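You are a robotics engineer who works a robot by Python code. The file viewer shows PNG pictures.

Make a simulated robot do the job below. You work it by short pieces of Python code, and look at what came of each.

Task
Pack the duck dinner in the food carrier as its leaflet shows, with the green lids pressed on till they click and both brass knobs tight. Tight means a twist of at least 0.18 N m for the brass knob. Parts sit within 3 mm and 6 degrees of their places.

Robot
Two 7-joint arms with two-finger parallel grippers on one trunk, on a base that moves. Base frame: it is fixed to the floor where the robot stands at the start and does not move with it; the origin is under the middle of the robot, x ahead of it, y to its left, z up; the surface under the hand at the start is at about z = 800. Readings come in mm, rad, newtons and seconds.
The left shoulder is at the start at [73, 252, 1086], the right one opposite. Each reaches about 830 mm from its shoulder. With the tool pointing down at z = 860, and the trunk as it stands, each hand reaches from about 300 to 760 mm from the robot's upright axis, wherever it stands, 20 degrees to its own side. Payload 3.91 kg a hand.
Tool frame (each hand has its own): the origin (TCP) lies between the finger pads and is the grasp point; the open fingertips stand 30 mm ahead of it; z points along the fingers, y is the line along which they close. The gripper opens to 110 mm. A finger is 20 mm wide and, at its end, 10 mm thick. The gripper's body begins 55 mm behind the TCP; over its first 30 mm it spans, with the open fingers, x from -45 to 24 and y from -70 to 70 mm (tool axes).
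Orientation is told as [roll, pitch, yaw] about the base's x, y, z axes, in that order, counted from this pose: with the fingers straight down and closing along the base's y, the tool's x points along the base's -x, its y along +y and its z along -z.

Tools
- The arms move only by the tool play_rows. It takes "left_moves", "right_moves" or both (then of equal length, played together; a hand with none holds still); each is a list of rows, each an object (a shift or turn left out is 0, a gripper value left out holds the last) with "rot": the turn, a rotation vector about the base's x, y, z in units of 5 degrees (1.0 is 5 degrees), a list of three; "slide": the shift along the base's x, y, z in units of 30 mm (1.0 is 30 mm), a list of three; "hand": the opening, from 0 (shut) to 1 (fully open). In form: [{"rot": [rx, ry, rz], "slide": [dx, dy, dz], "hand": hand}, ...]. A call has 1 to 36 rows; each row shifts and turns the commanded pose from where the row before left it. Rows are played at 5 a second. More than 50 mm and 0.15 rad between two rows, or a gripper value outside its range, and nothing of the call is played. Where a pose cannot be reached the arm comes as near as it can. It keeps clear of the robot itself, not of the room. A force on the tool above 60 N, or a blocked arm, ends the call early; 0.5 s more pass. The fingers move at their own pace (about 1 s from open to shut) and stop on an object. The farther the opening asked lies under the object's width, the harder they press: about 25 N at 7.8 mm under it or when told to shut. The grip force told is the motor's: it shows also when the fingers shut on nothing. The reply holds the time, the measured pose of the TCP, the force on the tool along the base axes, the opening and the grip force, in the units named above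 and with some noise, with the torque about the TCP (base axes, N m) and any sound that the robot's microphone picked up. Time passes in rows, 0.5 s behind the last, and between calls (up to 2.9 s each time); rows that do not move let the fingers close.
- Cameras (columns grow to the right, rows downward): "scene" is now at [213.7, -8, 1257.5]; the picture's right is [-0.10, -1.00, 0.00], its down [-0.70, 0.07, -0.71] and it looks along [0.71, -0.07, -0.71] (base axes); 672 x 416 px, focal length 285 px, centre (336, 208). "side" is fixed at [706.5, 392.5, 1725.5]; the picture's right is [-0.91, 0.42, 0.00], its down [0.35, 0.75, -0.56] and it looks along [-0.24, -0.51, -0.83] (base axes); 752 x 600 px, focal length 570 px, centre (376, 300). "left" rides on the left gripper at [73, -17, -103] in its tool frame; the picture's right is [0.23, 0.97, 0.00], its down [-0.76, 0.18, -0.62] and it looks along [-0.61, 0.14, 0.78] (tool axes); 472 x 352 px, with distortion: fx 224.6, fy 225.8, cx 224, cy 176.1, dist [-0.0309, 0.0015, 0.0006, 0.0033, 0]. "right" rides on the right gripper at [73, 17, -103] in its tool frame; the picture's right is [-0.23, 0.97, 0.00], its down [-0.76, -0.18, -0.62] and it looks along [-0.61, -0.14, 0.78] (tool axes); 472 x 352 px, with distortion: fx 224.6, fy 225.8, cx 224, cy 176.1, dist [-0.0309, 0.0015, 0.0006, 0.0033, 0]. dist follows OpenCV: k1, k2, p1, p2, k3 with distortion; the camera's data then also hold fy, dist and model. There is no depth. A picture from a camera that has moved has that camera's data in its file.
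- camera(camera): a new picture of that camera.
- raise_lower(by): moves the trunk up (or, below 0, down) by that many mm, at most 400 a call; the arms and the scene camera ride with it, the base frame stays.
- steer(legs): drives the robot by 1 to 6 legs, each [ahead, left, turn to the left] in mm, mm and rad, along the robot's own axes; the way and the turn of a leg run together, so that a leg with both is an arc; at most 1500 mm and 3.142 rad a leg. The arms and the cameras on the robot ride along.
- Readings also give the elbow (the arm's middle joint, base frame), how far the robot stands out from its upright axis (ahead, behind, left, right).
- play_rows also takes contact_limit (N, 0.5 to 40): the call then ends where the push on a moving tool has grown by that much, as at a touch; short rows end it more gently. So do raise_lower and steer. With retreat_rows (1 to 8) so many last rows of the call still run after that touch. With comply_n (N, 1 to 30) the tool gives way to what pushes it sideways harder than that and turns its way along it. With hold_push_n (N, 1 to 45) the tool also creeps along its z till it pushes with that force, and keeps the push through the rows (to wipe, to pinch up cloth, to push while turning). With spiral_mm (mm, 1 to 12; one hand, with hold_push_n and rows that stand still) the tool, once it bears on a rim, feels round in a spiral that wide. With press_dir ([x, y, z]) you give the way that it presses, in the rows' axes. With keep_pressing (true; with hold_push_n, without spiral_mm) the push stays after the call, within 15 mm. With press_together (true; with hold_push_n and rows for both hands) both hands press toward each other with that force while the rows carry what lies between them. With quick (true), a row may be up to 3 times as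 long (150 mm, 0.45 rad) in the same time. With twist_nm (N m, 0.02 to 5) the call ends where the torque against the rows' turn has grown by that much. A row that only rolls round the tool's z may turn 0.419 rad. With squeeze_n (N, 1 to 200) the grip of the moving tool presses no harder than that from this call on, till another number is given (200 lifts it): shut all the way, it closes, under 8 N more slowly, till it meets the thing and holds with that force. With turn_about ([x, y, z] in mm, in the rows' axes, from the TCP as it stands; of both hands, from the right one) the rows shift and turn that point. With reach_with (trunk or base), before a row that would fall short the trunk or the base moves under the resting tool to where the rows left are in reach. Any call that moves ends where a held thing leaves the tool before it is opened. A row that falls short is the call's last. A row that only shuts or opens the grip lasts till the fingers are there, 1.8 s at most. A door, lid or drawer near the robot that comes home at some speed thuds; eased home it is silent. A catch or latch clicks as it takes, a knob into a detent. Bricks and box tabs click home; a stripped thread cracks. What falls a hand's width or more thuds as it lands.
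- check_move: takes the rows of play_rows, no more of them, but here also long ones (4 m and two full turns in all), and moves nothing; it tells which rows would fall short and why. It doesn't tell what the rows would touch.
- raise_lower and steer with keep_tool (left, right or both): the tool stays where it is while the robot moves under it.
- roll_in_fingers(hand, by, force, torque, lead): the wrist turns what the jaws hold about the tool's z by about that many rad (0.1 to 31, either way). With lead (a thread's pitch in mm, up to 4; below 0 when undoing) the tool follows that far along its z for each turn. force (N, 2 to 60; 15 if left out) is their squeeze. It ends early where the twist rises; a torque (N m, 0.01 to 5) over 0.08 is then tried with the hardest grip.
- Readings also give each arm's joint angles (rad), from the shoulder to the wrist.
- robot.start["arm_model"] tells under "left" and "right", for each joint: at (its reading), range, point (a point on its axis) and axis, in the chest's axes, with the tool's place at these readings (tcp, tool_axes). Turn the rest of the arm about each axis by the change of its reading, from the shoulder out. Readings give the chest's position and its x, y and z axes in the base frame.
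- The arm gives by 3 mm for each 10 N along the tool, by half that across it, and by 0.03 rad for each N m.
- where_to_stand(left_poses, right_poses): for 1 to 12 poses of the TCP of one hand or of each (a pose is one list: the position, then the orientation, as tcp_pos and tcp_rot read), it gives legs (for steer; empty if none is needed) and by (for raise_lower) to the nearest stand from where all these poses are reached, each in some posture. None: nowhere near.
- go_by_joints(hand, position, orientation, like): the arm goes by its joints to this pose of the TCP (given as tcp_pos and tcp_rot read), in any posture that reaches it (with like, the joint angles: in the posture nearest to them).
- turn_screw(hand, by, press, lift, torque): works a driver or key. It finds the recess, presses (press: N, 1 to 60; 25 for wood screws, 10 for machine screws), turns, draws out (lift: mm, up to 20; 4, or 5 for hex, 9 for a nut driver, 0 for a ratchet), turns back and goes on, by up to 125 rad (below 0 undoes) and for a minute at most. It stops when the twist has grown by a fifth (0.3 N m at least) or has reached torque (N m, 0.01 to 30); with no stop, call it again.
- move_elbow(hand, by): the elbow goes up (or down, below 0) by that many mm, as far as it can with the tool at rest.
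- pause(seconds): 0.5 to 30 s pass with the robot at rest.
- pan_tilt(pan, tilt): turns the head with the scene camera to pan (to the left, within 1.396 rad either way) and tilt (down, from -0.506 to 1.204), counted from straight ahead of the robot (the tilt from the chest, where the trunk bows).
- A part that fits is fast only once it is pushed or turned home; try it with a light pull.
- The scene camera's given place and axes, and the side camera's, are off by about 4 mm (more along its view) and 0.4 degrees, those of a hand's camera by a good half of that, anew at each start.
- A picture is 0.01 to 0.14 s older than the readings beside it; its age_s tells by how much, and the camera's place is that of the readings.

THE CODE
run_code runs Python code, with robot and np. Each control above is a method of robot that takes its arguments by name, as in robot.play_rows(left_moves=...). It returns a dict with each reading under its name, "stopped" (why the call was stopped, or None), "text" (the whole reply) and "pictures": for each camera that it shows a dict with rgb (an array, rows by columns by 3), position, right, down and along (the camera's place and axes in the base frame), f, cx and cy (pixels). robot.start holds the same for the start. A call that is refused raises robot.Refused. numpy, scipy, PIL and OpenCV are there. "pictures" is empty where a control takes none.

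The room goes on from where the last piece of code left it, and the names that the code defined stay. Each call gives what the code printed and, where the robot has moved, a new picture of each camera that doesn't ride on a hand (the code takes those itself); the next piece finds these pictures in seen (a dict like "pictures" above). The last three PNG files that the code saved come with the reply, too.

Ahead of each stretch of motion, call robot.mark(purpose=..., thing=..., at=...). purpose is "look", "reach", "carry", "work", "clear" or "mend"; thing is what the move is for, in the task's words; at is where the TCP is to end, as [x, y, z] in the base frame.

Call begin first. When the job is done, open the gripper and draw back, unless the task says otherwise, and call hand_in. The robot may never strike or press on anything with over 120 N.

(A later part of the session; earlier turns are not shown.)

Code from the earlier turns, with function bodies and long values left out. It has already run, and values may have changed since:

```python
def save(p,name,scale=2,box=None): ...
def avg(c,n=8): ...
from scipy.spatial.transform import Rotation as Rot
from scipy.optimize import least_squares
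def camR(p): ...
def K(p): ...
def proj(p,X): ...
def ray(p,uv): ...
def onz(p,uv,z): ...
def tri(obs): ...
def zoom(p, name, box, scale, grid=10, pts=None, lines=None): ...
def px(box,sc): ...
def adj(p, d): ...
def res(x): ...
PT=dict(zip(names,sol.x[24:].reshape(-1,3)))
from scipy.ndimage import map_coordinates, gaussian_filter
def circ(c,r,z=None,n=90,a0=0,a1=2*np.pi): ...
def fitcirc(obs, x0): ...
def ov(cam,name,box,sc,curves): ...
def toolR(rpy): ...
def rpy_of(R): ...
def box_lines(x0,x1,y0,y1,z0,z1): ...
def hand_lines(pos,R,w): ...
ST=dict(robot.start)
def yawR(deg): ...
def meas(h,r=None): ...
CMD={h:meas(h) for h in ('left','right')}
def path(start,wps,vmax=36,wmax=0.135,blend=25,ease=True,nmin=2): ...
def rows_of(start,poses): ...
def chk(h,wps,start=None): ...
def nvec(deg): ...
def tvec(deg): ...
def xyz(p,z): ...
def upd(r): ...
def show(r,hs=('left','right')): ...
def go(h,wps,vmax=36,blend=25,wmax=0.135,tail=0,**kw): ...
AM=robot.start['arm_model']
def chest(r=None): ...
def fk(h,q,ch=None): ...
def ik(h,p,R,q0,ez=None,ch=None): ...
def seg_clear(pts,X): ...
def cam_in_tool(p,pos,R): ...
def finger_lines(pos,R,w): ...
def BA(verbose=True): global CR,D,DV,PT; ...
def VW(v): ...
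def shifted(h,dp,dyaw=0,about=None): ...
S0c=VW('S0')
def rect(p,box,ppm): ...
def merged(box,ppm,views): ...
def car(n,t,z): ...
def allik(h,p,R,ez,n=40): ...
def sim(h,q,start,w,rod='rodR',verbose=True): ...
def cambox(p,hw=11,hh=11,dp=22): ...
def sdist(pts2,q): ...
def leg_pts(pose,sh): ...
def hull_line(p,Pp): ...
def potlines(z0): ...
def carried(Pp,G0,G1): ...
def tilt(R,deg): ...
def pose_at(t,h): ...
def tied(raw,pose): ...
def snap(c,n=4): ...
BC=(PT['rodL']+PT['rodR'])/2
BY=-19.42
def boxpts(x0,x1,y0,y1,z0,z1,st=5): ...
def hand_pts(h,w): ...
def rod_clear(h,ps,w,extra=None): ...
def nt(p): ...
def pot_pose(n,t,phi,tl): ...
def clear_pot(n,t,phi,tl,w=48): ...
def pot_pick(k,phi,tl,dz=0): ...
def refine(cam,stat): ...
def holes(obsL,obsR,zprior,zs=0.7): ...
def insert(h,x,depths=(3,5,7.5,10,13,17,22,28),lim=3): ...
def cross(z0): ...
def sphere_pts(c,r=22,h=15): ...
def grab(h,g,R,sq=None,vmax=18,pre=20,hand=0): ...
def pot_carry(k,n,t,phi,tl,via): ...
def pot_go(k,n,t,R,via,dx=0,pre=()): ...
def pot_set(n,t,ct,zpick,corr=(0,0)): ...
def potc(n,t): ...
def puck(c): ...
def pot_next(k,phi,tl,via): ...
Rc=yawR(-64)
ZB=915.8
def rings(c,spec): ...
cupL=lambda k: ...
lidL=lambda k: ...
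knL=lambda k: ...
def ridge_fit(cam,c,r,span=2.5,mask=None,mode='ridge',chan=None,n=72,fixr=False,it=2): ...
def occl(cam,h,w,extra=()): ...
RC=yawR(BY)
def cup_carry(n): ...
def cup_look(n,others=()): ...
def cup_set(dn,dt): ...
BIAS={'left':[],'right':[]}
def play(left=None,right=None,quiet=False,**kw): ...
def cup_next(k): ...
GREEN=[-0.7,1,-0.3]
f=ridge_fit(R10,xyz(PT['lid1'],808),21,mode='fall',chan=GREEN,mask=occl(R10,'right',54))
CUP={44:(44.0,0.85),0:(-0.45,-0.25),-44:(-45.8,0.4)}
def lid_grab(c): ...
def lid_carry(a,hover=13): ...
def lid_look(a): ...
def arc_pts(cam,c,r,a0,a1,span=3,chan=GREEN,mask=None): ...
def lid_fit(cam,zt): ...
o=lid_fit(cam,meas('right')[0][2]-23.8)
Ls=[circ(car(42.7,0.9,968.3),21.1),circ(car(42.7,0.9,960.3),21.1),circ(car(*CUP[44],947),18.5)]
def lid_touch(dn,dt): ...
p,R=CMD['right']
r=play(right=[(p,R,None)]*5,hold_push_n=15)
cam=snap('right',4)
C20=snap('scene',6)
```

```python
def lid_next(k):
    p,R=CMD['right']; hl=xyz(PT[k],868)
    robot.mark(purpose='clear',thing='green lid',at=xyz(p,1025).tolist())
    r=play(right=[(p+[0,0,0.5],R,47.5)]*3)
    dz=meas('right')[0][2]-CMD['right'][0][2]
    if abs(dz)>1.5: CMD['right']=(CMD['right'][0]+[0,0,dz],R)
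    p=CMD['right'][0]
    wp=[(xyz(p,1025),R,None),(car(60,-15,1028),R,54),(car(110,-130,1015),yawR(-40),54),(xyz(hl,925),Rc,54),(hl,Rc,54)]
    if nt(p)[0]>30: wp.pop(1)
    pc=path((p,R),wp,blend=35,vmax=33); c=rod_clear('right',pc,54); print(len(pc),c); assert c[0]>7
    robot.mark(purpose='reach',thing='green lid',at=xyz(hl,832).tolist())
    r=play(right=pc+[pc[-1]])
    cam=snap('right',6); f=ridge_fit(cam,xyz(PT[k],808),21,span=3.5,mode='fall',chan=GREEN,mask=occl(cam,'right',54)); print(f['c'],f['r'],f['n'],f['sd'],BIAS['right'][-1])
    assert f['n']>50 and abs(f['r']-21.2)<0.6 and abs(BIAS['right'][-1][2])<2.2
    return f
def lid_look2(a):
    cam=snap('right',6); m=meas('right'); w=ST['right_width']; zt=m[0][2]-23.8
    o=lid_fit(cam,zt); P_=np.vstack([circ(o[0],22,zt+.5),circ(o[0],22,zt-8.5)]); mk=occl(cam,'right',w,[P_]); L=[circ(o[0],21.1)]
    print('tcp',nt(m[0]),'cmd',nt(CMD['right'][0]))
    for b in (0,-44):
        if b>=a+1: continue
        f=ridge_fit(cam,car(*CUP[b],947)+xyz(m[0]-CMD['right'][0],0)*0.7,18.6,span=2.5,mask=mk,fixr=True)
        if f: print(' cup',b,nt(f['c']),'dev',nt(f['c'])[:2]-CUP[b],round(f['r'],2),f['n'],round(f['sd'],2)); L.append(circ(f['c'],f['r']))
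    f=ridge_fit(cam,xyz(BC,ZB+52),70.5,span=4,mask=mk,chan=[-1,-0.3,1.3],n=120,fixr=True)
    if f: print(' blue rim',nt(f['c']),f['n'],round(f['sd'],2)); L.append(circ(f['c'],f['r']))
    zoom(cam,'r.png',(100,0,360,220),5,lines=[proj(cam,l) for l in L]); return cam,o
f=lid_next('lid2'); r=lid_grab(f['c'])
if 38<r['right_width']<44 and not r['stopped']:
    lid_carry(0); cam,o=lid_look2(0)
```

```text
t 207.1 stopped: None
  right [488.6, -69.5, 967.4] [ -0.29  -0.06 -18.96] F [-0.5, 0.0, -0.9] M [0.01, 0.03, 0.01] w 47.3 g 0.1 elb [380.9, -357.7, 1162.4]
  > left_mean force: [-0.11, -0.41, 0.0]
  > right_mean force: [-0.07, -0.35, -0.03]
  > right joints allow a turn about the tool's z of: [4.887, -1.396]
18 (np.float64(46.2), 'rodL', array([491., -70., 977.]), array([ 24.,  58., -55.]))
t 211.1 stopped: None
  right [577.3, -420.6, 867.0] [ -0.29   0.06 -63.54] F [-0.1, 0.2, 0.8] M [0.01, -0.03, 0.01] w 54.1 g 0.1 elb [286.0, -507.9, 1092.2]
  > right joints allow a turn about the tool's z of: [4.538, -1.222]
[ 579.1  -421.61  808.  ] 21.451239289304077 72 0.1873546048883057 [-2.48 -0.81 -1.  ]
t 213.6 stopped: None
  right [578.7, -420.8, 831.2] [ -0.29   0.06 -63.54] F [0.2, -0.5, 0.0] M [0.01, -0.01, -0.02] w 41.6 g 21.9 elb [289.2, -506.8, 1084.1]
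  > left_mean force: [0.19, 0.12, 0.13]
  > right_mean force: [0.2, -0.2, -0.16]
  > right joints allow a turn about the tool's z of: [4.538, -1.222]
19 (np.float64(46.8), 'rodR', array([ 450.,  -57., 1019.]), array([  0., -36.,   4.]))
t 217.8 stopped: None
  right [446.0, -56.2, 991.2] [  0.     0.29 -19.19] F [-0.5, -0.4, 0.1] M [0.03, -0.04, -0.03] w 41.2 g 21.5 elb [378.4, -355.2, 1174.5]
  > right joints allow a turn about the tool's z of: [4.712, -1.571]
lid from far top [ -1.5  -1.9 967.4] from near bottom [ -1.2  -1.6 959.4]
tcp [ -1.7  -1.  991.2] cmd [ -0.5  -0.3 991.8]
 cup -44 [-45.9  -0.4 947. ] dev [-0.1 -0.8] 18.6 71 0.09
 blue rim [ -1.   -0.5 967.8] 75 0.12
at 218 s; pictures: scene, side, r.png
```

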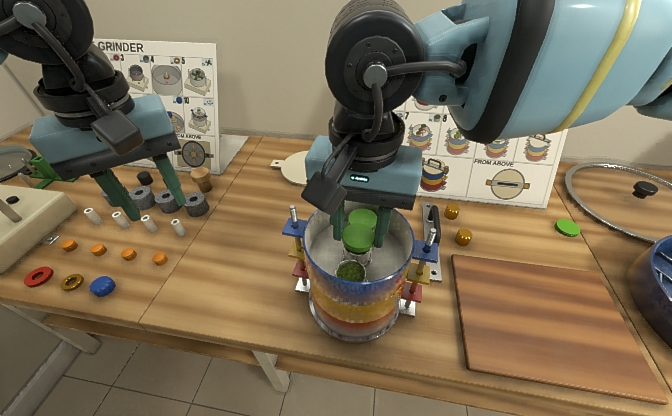

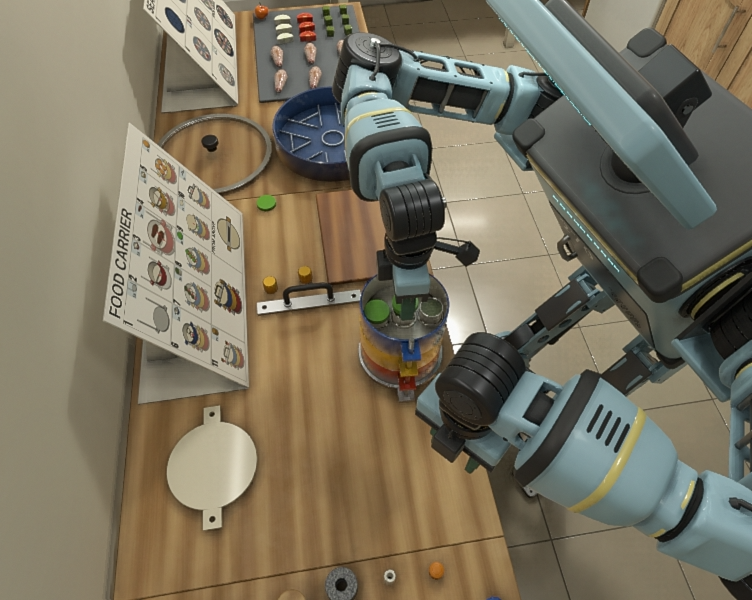

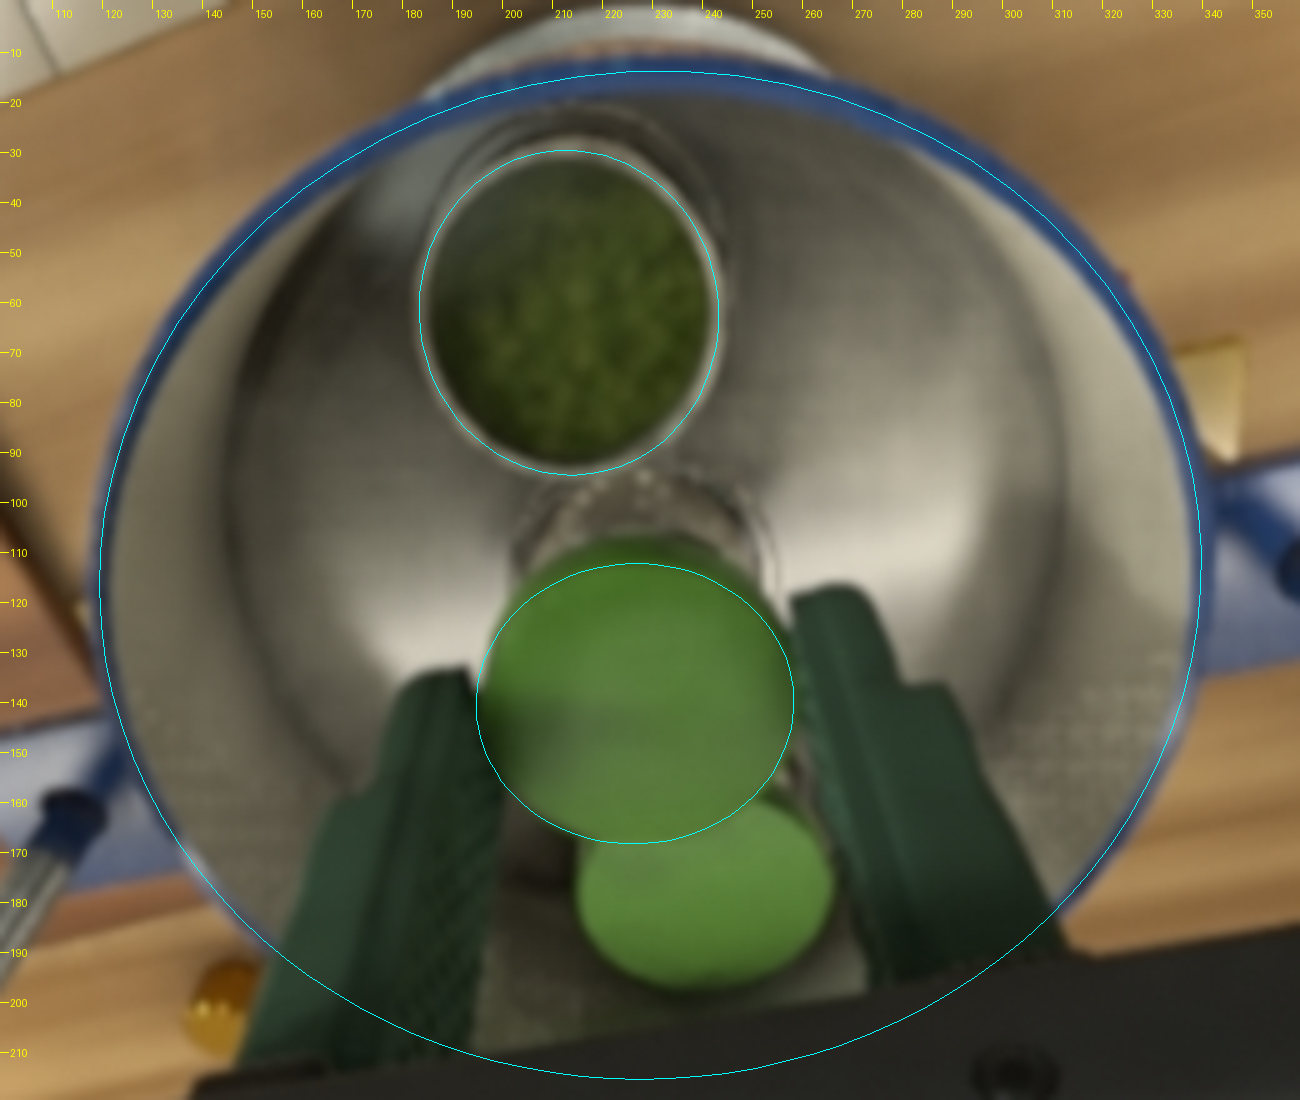

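```python
r=lid_touch(0.75,0.35)
p,R=CMD['right']
robot.mark(purpose='work',thing='green lid',at=xyz(p,974).tolist())
r=play(right=[(p,R,None)]*4,hold_push_n=15)
cam=snap('right',4); C20=snap('scene',6)
ov(C20,'c.png',(330,200,390,270),14,[circ(car(*CUP[0],950.3),21.1),circ(car(*CUP[0],942.3),21.1)])
```

```text
t 220.7 stopped: stopped in row 12 (right hand): the force on the tool changed by as much as was asked; the commanded pose now lies on the row's line, as far along as the tool got
  right [446.9, -56.5, 973.4] [  0.     0.29 -19.19] F [0.5, 0.4, 0.0] M [0.0, 0.0, 0.0] w 41.2 g 21.9 elb [379.7, -360.6, 1165.9]
  > right joints allow a turn about the tool's z of: [4.712, -1.571]
  > heard: snap
  > stopped in row 12 (right hand): the force on the tool changed by as much as was asked; the commanded pose now lies on the row's line, as far along as the tool got
t 221.7 stopped: None
  right [446.9, -56.4, 973.0] [  0.11   0.11 -19.25] F [0.6, -1.6, 14.6] M [-0.08, 0.06, 0.01] w 41.2 g 21.9 elb [380.2, -357.0, 1163.7]
  > left_mean force: [0.27, 0.06, 0.4]
  > right_mean force: [0.32, -1.48, 12.16]
  > right joints allow a turn about the tool's z of: [4.712, -1.571]
at 222 s; pictures: scene, side, c.png
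```

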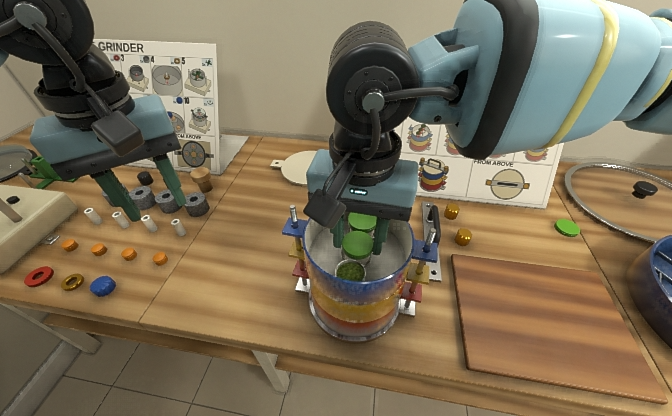

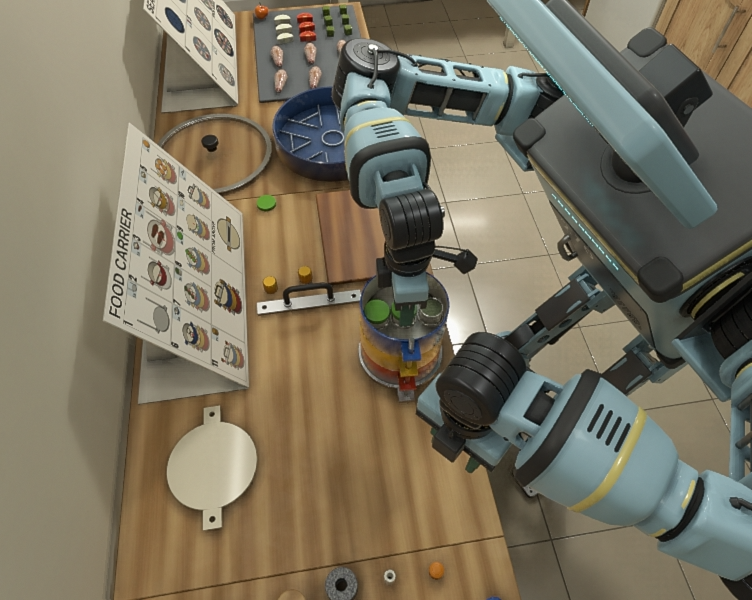

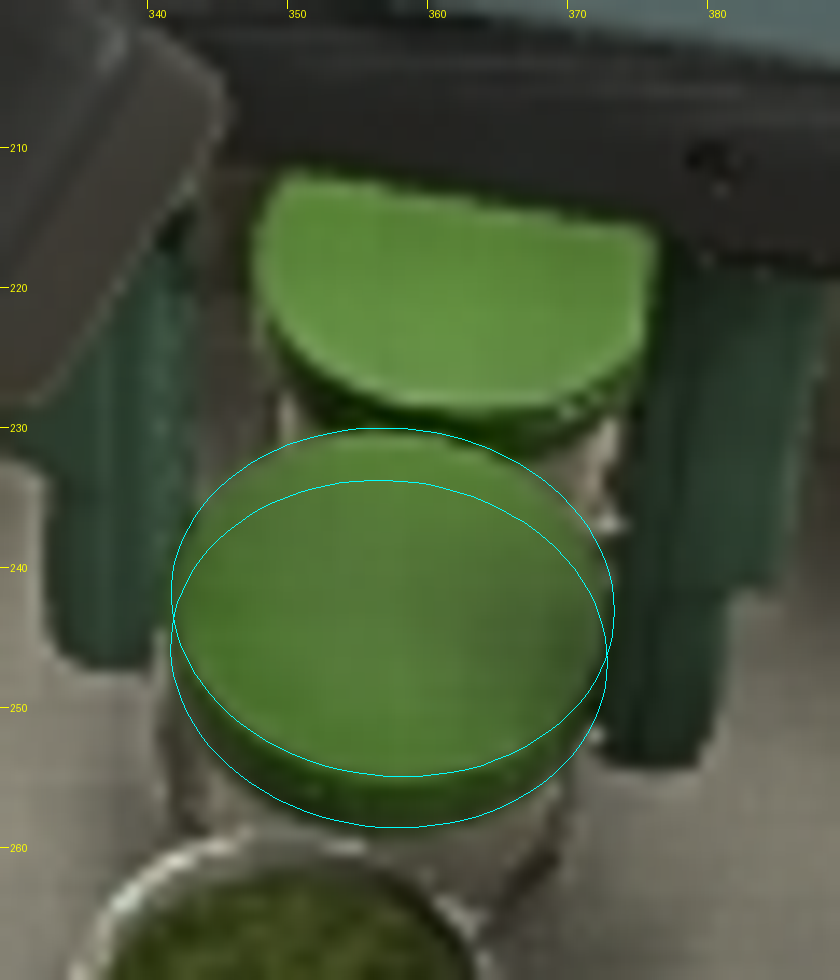

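```python
ringp=onz(S0c,np.array([(271,155),(266,170),(255,180),(240,188),(222,192)],float),808); print(ringp,np.hypot(*(ringp[:,:2]-PT['lid3'][:2]).T))
assert np.hypot(*(ringp[:,:2]-PT['lid3'][:2]).T).min()>48
def lid_next(k):
    p,R=CMD['right']; hl=xyz(PT[k],868); lid_release()
    p=CMD['right'][0]
    wp=[(xyz(p,1025),R,None),(car(60,-15,1028),R,54),(car(110,-130,1015),yawR(-40),54),(xyz(hl,925),Rc,54),(hl,Rc,54)]
    pc=path((p,R),wp,blend=35,vmax=33); c=rod_clear('right',pc,54); print(len(pc),c); assert c[0]>7
    robot.mark(purpose='reach',thing='green lid',at=xyz(hl,832).tolist())
    r=play(right=pc+[pc[-1]])
    cam=snap('right',6); f=ridge_fit(cam,xyz(PT[k],808),21,span=3.5,mode='fall',chan=GREEN,mask=occl(cam,'right',54)); print(f['c'],f['r'],f['n'],f['sd'],BIAS['right'][-1])
    assert f['n']>50 and abs(f['r']-21.2)<0.6 and abs(BIAS['right'][-1][2])<2.2
    return f
def lid_release():
    p,R=CMD['right']
    robot.mark(purpose='clear',thing='green lid',at=xyz(p,1025).tolist())
    r=play(right=[(p+[0,0,5],R,None)]+[(p+[0,0,5],R,47.5)]*2)
    dz=meas('right')[0][2]-CMD['right'][0][2]
    if abs(dz)>1.5: CMD['right']=(CMD['right'][0]+[0,0,dz],R)
f=lid_next('lid3'); r=lid_grab(f['c'])
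if 38<r['right_width']<44 and not r['stopped']:
    lid_carry(-44); cam,o=lid_look2(-44)
    C21=snap('scene',8); S21=snap('side',8)
```

```text
[[ 493.53 -652.    808.  ]
 [ 520.31 -608.76  808.  ]
 [ 553.33 -588.15  808.  ]
 [ 591.72 -577.83  808.  ]
 [ 631.85 -582.45  808.  ]] [150.28 100.27  74.26  74.87 104.68]
t 222.5 stopped: None
  right [447.0, -55.1, 971.4] [ -0.34   0.11 -19.19] F [-0.3, 0.0, 0.6] M [0.03, -0.06, 0.02] w 47.2 g 0.0 elb [379.0, -359.5, 1163.2]
  > left_mean force: [0.22, 0.01, -0.03]
  > right_mean force: [-0.33, 0.1, 0.24]
  > right joints allow a turn about the tool's z of: [4.712, -1.571]
21 (np.float64(41.0), 'rodL', array([448., -56., 981.]), array([  0.,  42., -12.]))
t 227.1 stopped: None
  right [551.5, -514.7, 868.7] [ -0.23   0.11 -63.71] F [1.0, -0.7, 0.3] M [-0.02, -0.01, -0.01] w 54.4 g 0.0 elb [246.9, -539.6, 1093.6]
  > right joints allow a turn about the tool's z of: [4.887, -1.047]
[ 552.64 -514.71  808.  ] 21.397513075936136 72 0.18921757009524143 [-1.26 -0.81  0.7 ]
t 229.6 stopped: None
  right [552.2, -513.7, 832.0] [ -0.11   0.11 -63.71] F [-0.4, -0.1, -0.4] M [-0.01, 0.01, -0.01] w 41.1 g 21.4 elb [251.1, -536.2, 1083.2]
  > left_mean force: [-0.15, 0.04, 0.11]
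  > right_mean force: [-0.17, -0.12, -0.19]
  > right joints allow a turn about the tool's z of: [4.887, -1.047]
23 (np.float64(46.5), 'rodR', array([ 461.,  -67., 1027.]), array([ 10., -31.,  30.]))
t 234.7 stopped: None
  right [403.1, -39.9, 992.1] [ -0.23   0.11 -19.37] F [-0.8, 0.1, -0.6] M [0.04, -0.01, -0.02] w 41.1 g 21.3 elb [379.6, -344.4, 1184.4]
  > right joints allow a turn about the tool's z of: [4.538, -1.745]
lid from far top [-45.8  -0.1 968.3] from near bottom [-45.   -0.7 960.3]
tcp [-47.5   0.1 992.1] cmd [-45.8   0.4 991.8]
 blue rim [ -0.9  -0.7 967.8] 39 0.08
at 235 s; pictures: scene, side, r.png
```

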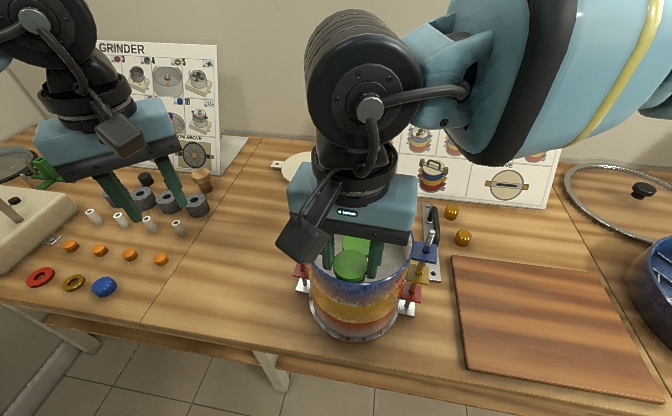

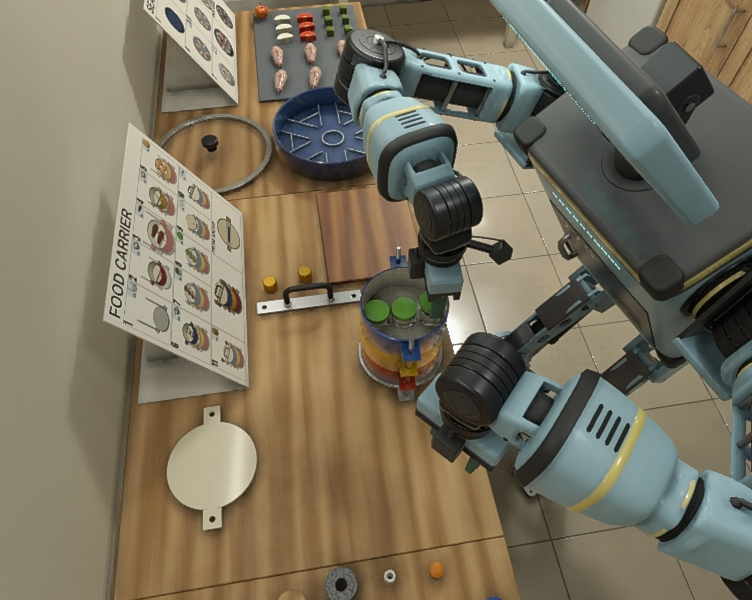

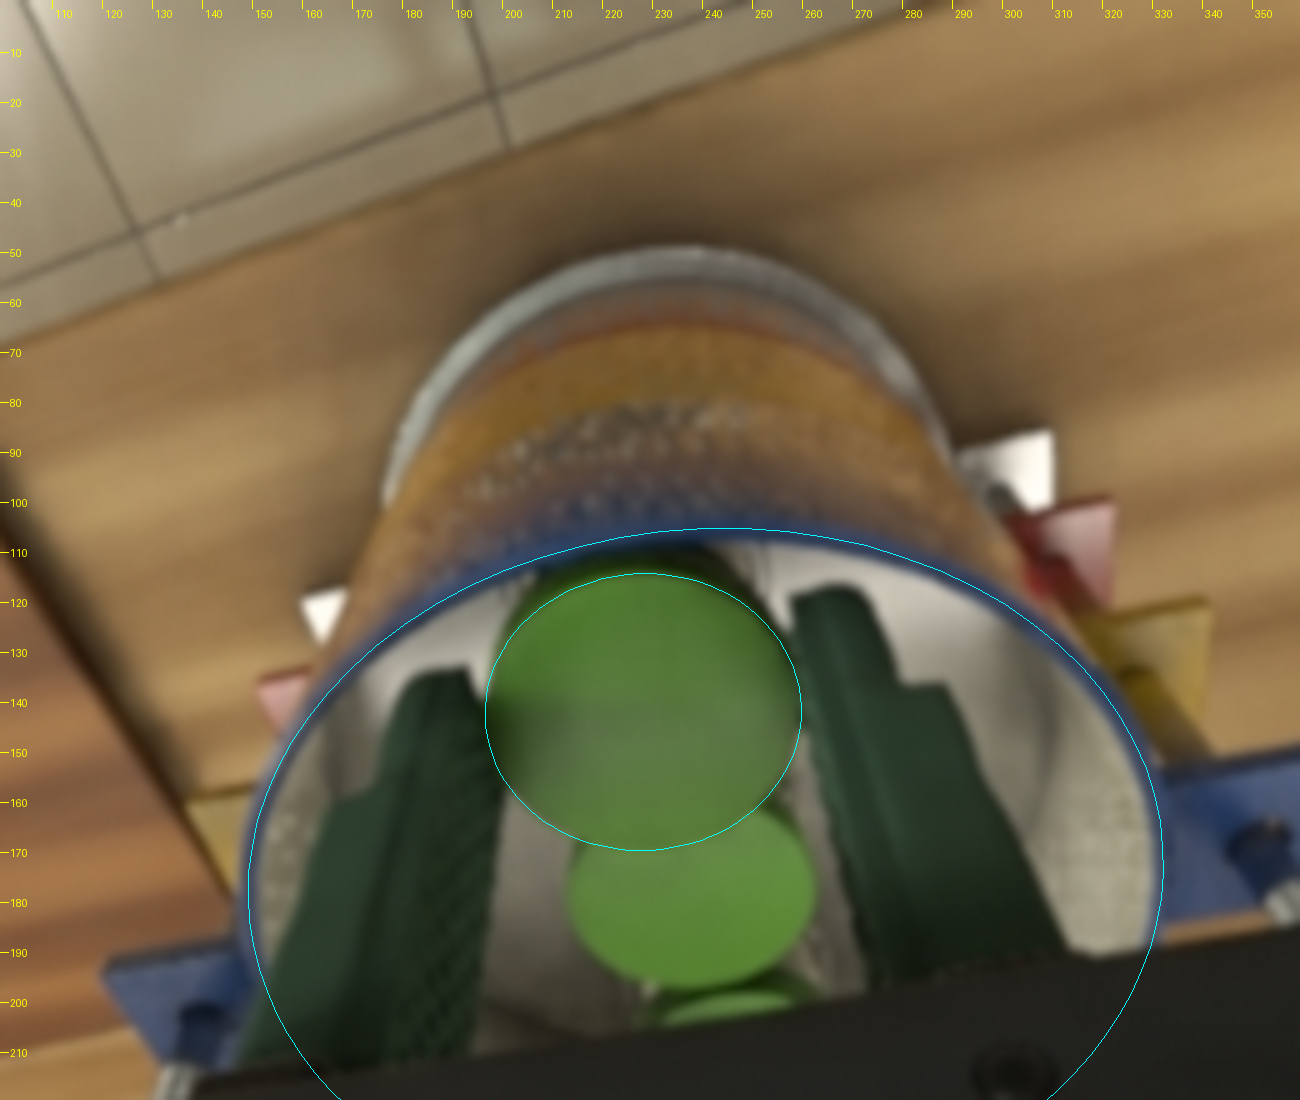

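```python
import inspect
print(CMD['right'][0], nt(CMD['right'][0]))
r=lid_touch(0.0,-0.35)
print(r['text'] if isinstance(r,dict) else r)
```

```text
[404.85 -40.21 991.8 ] [-45.8   0.4 991.8]
t 237.5 stopped: stopped in row 12 (right hand): the force on the tool changed by as much as was asked; the commanded pose now lies on the row's line, as far along as the tool got
  right [402.8, -40.4, 973.5] [ -0.34   0.11 -19.37] F [0.5, -0.5, 0.3] M [0.01, -0.03, 0.01] w 41.1 g 20.9 elb [382.3, -348.0, 1174.5]
  > right joints allow a turn about the tool's z of: [4.538, -1.745]
  > heard: snap
  > stopped in row 12 (right hand): the force on the tool changed by as much as was asked; the commanded pose now lies on the row's line, as far along as the tool got
time_s: 237.5
left_tcp_pos: [501.4, 199.2, 1019.8]
left_tcp_rot: [0.0, 0.0, 0.441]
left_contact_force: [-0.4, -0.4, 0.0]
left_moment: [0.02, 0.0, 0.01]
left_width: 43.8
left_grip_force: 0.1
left_joint angles: [2.477, 0.73, -1.684, 1.789, -1.274, 1.644, -1.648]
left_elbow: [324.4, 453.8, 1179.4]
right_tcp_pos: [402.8, -40.4, 973.5]
right_tcp_rot: [-0.006, 0.002, -0.338]
right_contact_force: [0.5, -0.5, 0.3]
right_moment: [0.01, -0.03, 0.01]
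right_width: 41.1
right_grip_force: 20.9
right_joint angles: [2.4, 0.379, -1.632, 1.984, -1.3, 1.51, -1.215]
right_elbow: [382.3, -348.0, 1174.5]
right joints allow a turn about the tool's z of: [4.538, -1.745]
trunk travel left (down, up): [-349.0, 165.0]
robot x, y, heading: [2.9, -0.1, -0.006]
stands out: [551.0, 306.0, 521.0, 405.0]
chest position: [56.2, -0.6, 1095.1]
chest axes: [[0.8591, 0.0, -0.5119], [0.0, 1.0, 0.0], [0.5119, 0.0, 0.8591]]
head pan, tilt: [-0.098, 0.784]
heard: snap
stopped in row 12 (right hand): the force on the tool changed by as much as was asked; the commanded pose now lies on the row's line, as far along as the tool got
at 238 s; pictures: scene, side
```

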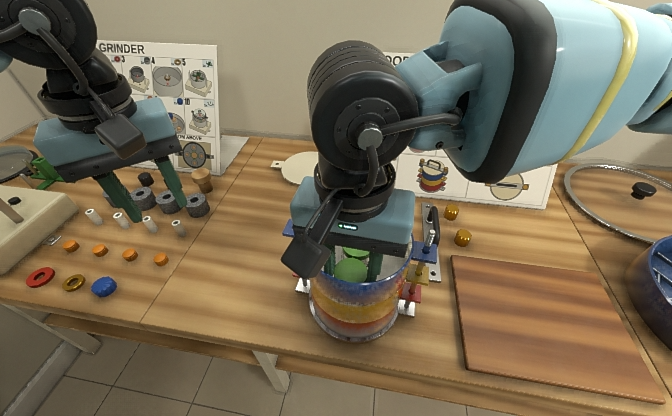

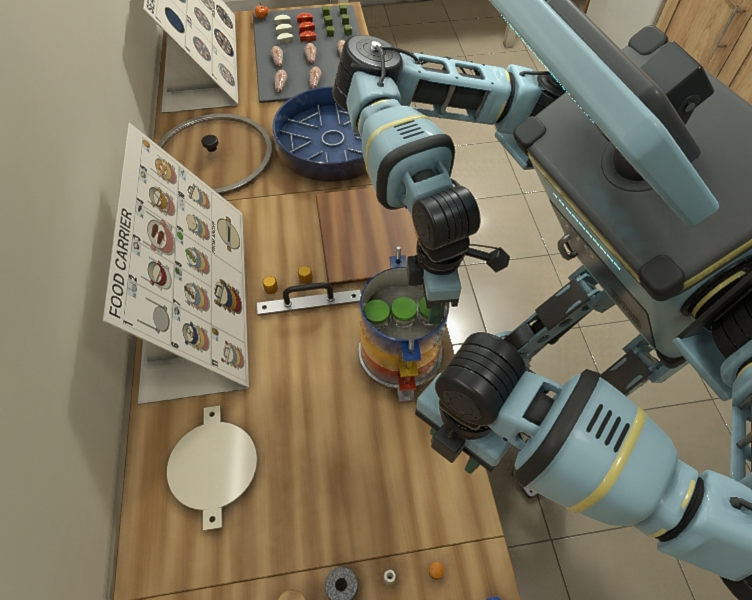

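```python
p,R=CMD['right']
robot.mark(purpose='work',thing='green lid',at=[float(v) for v in p])
r=play(right=[(p,R,None)]*4,hold_push_n=15)
print(CMD['right'][0])
```

```text
t 238.5 stopped: None
  right [402.6, -40.2, 973.2] [ -0.23  -0.11 -19.19] F [-0.5, -0.6, 13.6] M [-0.09, 0.0, -0.02] w 41.1 g 21.1 elb [382.6, -346.1, 1176.4]
  > left_mean force: [0.08, -0.03, 0.11]
  > right_mean force: [-0.36, -1.23, 13.02]
  > right joints allow a turn about the tool's z of: [4.538, -1.745]
[404.73 -40.54 973.2 ]
at 239 s; pictures: scene, side
```

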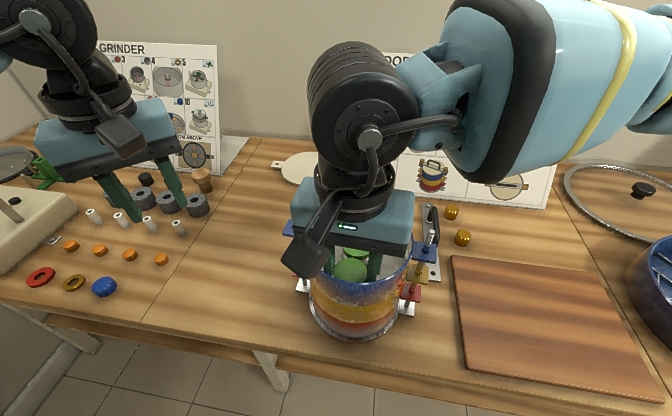

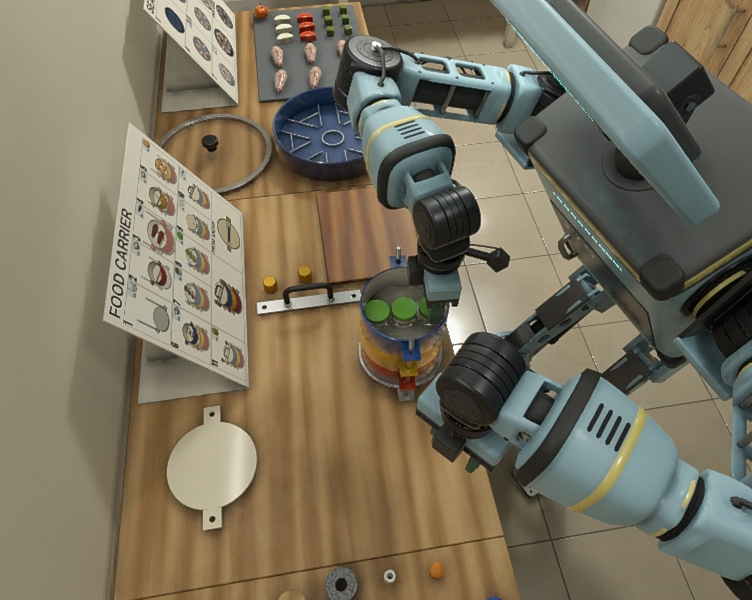

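```python
lid_release()
print(CMD['right'][0], meas('right')[0])
```

```text
t 239.4 stopped: None
  right [402.9, -40.0, 972.9] [ -0.29   0.   -19.19] F [0.1, -0.9, 0.9] M [0.02, -0.01, -0.03] w 47.0 g 0.2 elb [381.7, -347.2, 1174.4]
  > left_mean force: [-0.03, -0.3, -0.51]
  > right_mean force: [0.08, 0.21, 0.35]
  > right joints allow a turn about the tool's z of: [4.538, -1.745]
[404.73 -40.54 972.9 ] [402.9 -40.  972.9]
at 239 s; pictures: scene, side
```

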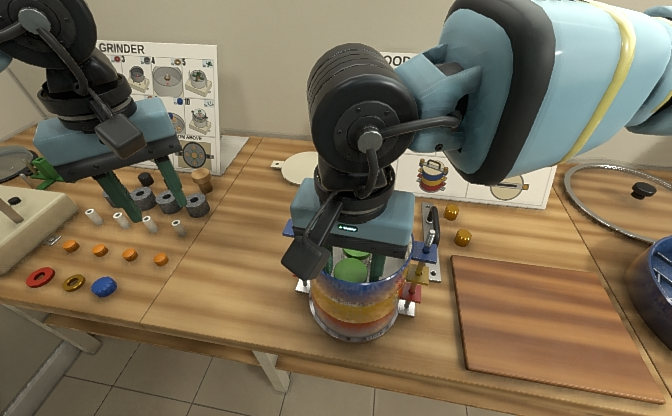

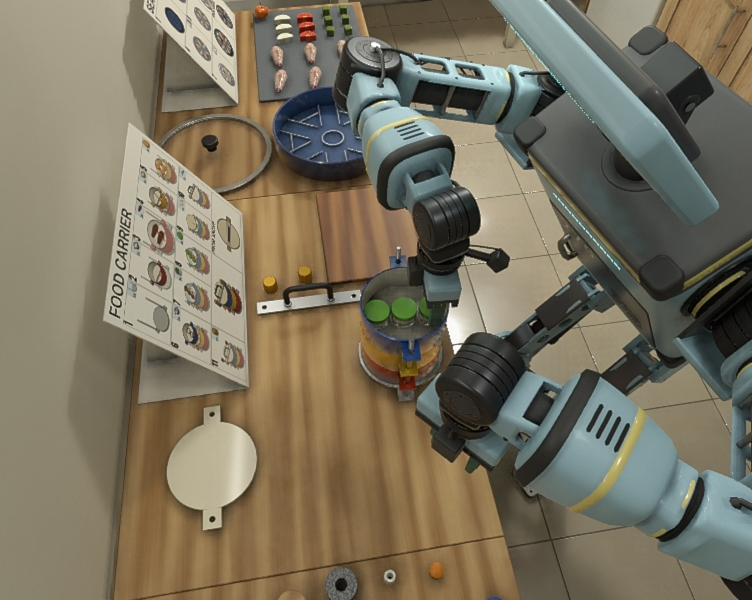

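```python
cy=-15.2
cc=np.array([817.9,7.5,811.9])
gL=xyz(cc+84*tvec(cy),834); gR=xyz(cc-84*tvec(cy),834)
def pose6(p,yaw): 
    y=(yaw+180)%360-180
    return [float(v) for v in p]+[0,0,float(np.radians(y))]
for yaw in (cy+90,cy-90):
    r=robot.where_to_stand(left_poses=[pose6(gL,yaw)]); print('L',yaw,r['text'])
    r=robot.where_to_stand(left_poses=[pose6(gL,yaw),pose6(car(0,84,1040),yaw-4.2),pose6(car(0,84,995),yaw-4.2)]); print('L+carrier',yaw,r['text'])
    r=robot.where_to_stand(right_poses=[pose6(gR,yaw)]); print('R',yaw,r['text'])
    print(chk('left',[(xyz(gL,900),yawR(yaw)),(gL,yawR(yaw))]))
s=snap('side',8)
zoom(s,'a.png',(150,390,280,545),6)
c=snap('scene',8)
zoom(c,'b.png',(255,125,345,200),9)
print(robot.start['text'])
```

```text
L 74.8 legs: [[225.0, 0.0, 0.0], [0.0, 0.0, -0.262]]
by: 0.0
L+carrier 74.8 legs: [[150.0, 75.0, 0.0], [0.0, 0.0, -0.524]]
by: 0.0
R 74.8 legs: [[150.0, 150.0, 0.0], [0.0, 0.0, 0.262]]
by: 0.0
left hand would fall short: row 1, 2 (row 1: the arm is stretched; short by 152.0 mm and 0.332 rad; no clear posture reaches the last pose from here; it does with the base 200.0 mm ahead and 0.0 to the left; with reach_with the robot looks for a place from which the rows are in reach)
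L -105.2 legs: [[225.0, 0.0, 0.0], [0.0, 0.0, -0.262]]
by: 0.0
L+carrier -105.2 legs: [[150.0, 75.0, 0.0], [0.0, 0.0, -0.524]]
by: 0.0
R -105.2 legs: [[150.0, 150.0, 0.0], [0.0, 0.0, 0.262]]
by: 0.0
left hand would fall short: row 1, 2 (row 1: joint 7 at its end (1 is at the shoulder); short by 211.0 mm and 1.274 rad; no clear posture reaches the last pose from here; it does with the base 200.0 mm ahead and 0.0 to the left; with reach_with the robot looks for a place from which the rows are in reach)
time_s: 0.0
left_tcp_pos: [359.5, -60.0, 1147.6]
left_tcp_rot: [0.0, 0.0, 0.002]
left_contact_force: [-0.3, 0.4, -0.3]
left_moment: [0.02, -0.01, 0.02]
left_width: 109.9
left_grip_force: 0.1
left_joint angles: [2.417, -0.03, -1.107, 1.583, -1.223, 1.998, -1.381]
left_elbow: [385.3, 213.1, 1199.5]
right_tcp_pos: [321.4, -422.6, 1140.3]
right_tcp_rot: [0.0, -0.001, 0.0]
right_contact_force: [-0.3, -0.1, 0.3]
right_moment: [0.0, 0.02, -0.02]
right_width: 110.0
right_grip_force: 0.1
right_joint angles: [0.775, 1.923, 0.353, 2.033, 2.178, -1.908, 0.592]
right_elbow: [71.8, -562.0, 1214.6]
trunk travel left (down, up): [-350.0, 164.0]
robot x, y, heading: [2.9, -0.1, -0.006]
stands out: [451.0, 306.0, 315.0, 638.0]
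chest position: [55.2, 0.7, 1096.0]
chest axes: [[0.8595, 0.0, -0.5112], [0.0, 1.0, 0.0], [0.5112, 0.0, 0.8595]]
head pan, tilt: [-0.098, 0.784]
at 239 s; pictures: scene, side, a.png, b.png
```

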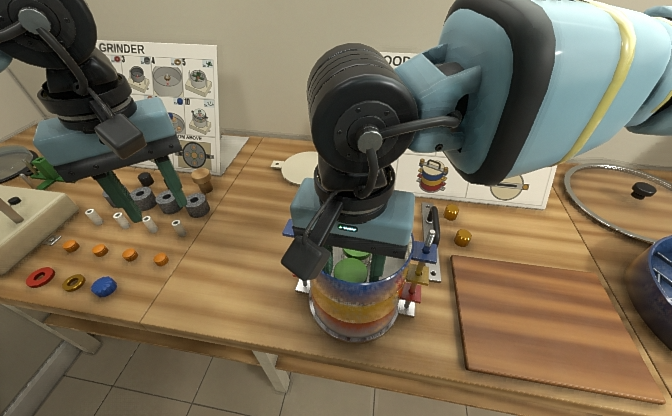

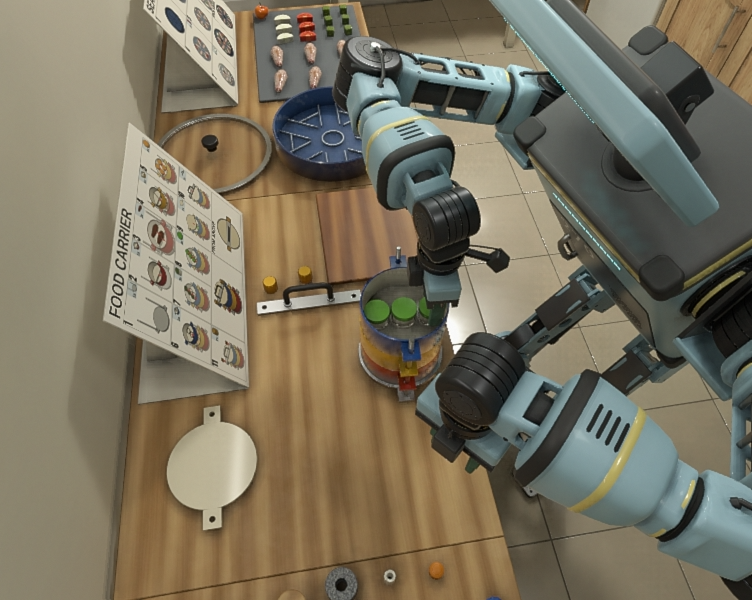

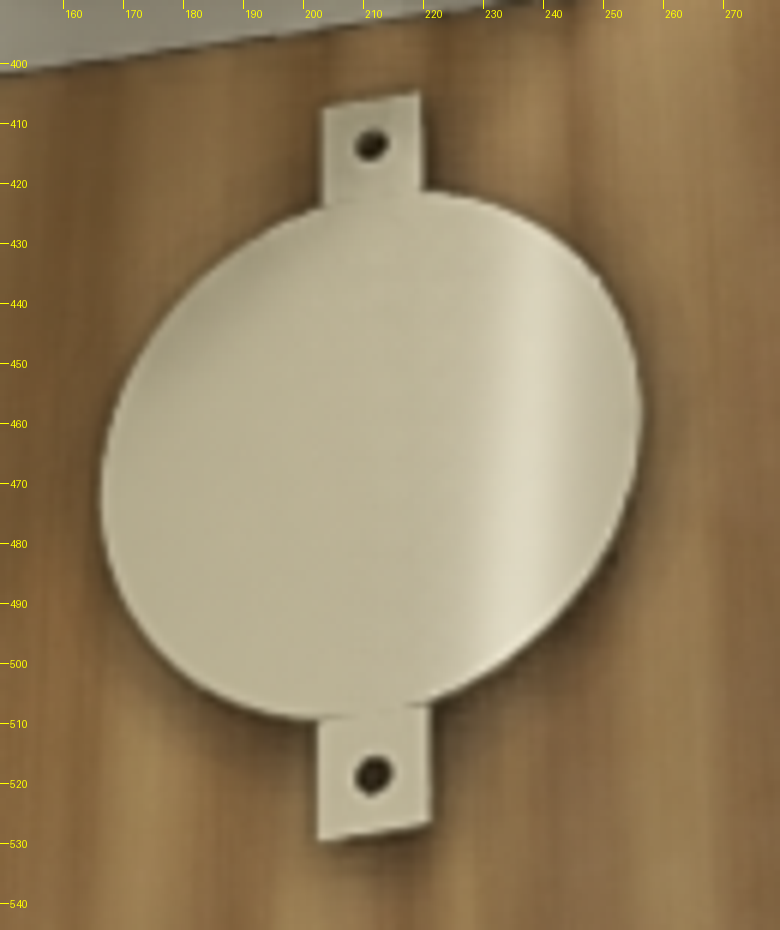

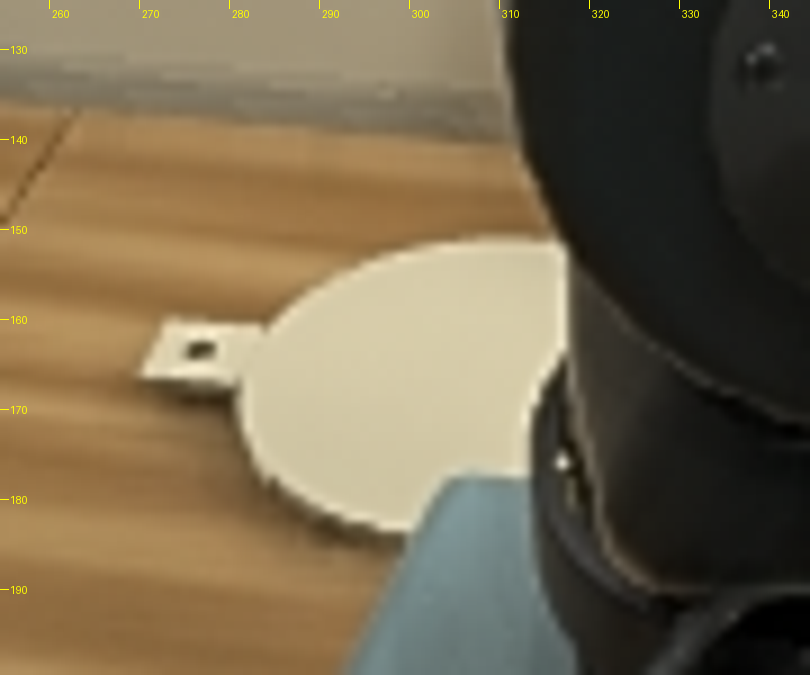

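```python
zoom(s,'a.png',(400,150,752,600),2.6,grid=20)
zoom(c,'b.png',(0,260,460,416),2.6,grid=20)
print(onz(c,[(282,392)],0), onz(c,[(95,352)],0))
print('front edge',onz(c,[(0,297),(143,330),(330,373),(480,410)],800))
print(onz(s,[(530,495)],100),onz(s,[(530,495)],200), onz(s,[(490,345)],300))
print(robot.start['arm_model']['left'].keys() if isinstance(robot.start['arm_model']['left'],dict) else type(robot.start['arm_model']['left']))
```

```text
[[510.01 180.92   0.  ]] [[734.94 963.63   0.  ]]
front edge [[ 514.26  556.79  800.  ]
 [ 428.35  285.17  800.  ]
 [ 336.56   -5.72  800.  ]
 [ 272.86 -198.03  800.  ]]
[[120.36 166.35 100.  ]] [[156.35 180.15 200.  ]] [[  62.13 -211.03  300.  ]]
dict_keys(['at', 'range', 'point', 'axis', 'slides', 'tcp', 'tool_axes'])
at 239 s; pictures: a.png, b.png
```

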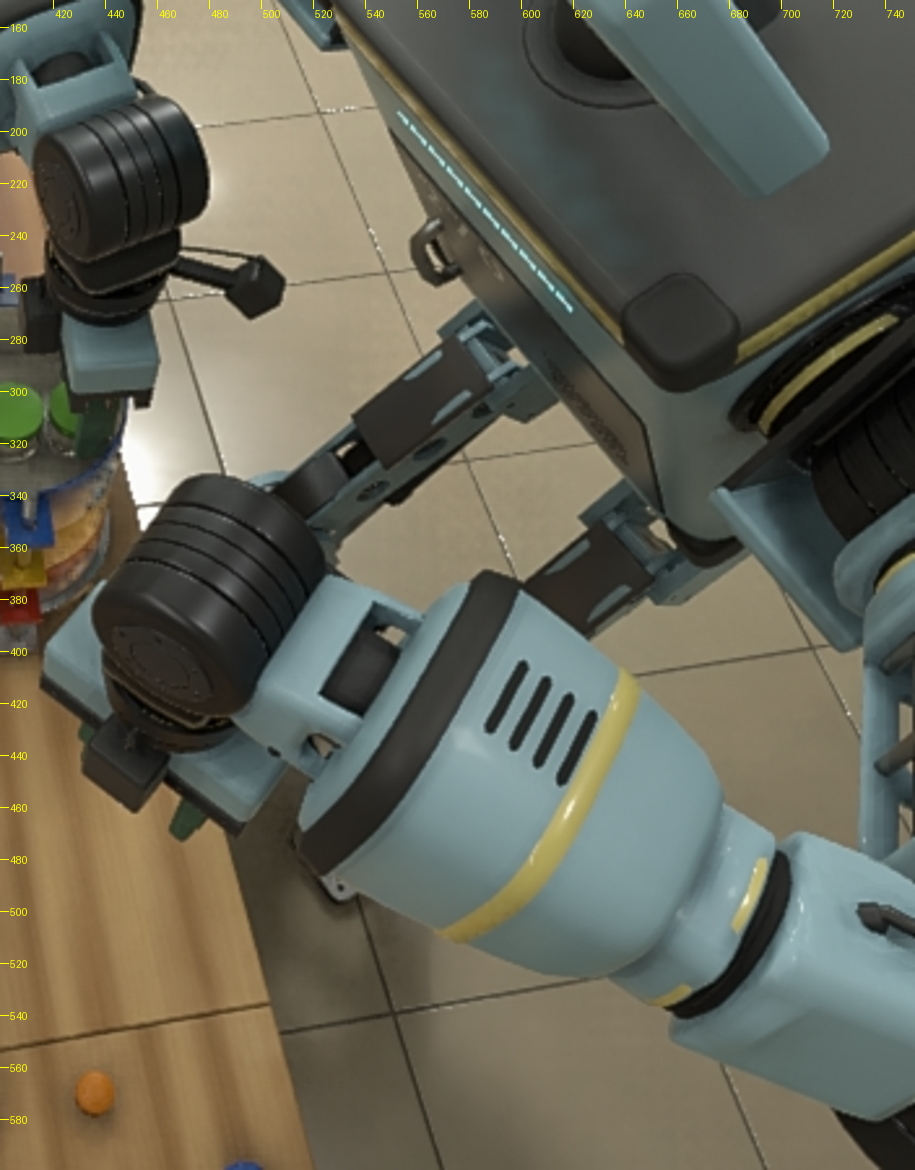

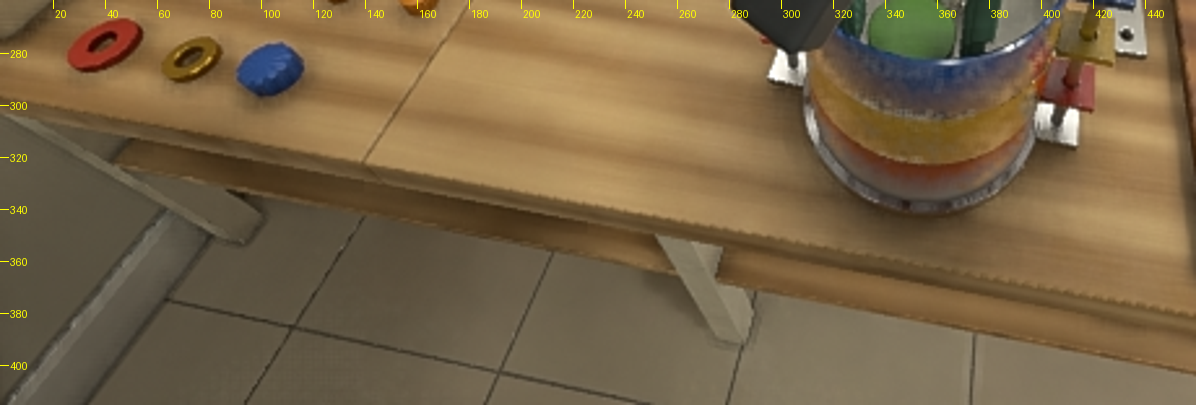

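```python
def ray_y(cam,uv,y):
    a=onz(cam,[uv],0)[0]; o=np.array(cam['position']); k=(y-o[1])/(a[1]-o[1]); return o+k*(a-o)
print('knee',ray_y(s,(505,335),-130),ray_y(s,(505,335),-100),'hook',ray_y(s,(558,245),0),'corner',ray_y(s,(650,295),150))
def pre(p,R,b):
    # pose that, rigidly carried by base move b=(x,y,deg), lands on (p,R)
    Q=Rot.from_euler('z',b[2],degrees=True).as_matrix()
    return Q.T@(np.array(p,float)-[b[0],b[1],0])+[2.9,0,0],Q.T@R
b=(88,25,-25)
Ry=yawR(cy+90); Rk=yawR(BY+90)
W=[(xyz(gL,930),Ry),(gL,Ry),(xyz(gL,900),Ry),(np.array([650,70,1050.]),Ry),(car(0,84,1040),Rk),(car(0,84,992),Rk)]
print(chk('left',[pre(*w,b) for w in W]))
hc=np.array([560.8,-227.6,870]); Rh=yawR(-15.5); Rh2=yawR(BY-90)
W=[(xyz(CMD['right'][0],1060),CMD['right'][1])]+[pre(*w,b) for w in [(np.array([400,-270,1070.]),yawR(10)),(xyz(hc,950),Rh),(hc,Rh),(xyz(hc,1070),yawR(-50)),(car(0,0,1080),Rh2),(car(0,0,1035),Rh2),(car(0,0,1100),Rh2),(np.array([617,-293,950.]),yawR(-40)),(np.array([617,-293,840.]),yawR(-40)),(np.array([617,-293,1060.]),yawR(-40)),(car(0,87,1050),yawR(0)),(car(0,87,1020),yawR(0)),(car(0,87,1020),yawR(-150)),(car(0,-87,1020),yawR(-150)),(car(0,-87,1020),yawR(0))]]
print(chk('right',W[:9])); print(chk('right',[W[0]]+W[8:]))
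print(AM['left']['range'],AM['right']['range'])
```

```text
knee [ 109.96 -130.    513.33] [ 144.26 -100.    583.12] hook [ 217.65    0.   1054.84] corner [ 189.96  150.   1101.45]
every row is in reach
every row is in reach
right hand would fall short: row 5, 6, 7 (row 5: the arm would meet the robot's body; short by 44.0 mm and 0.087 rad; another posture of the arm reaches the last pose; with reach_with the robot looks for a place from which the rows are in reach)
[[-1.15192, 2.96706], [-0.40143, 2.56563], [-2.56563, 2.56563], [0.03491, 2.51327], [-2.86234, 2.86234], [-2.00713, 2.00713], [-3.00197, 3.00197]] [[-1.15192, 2.96706], [-0.40143, 2.56563], [-2.56563, 2.56563], [0.03491, 2.51327], [-2.86234, 2.86234], [-2.00713, 2.00713], [-3.00197, 3.00197]]
at 239 s; pictures: scene, side
```

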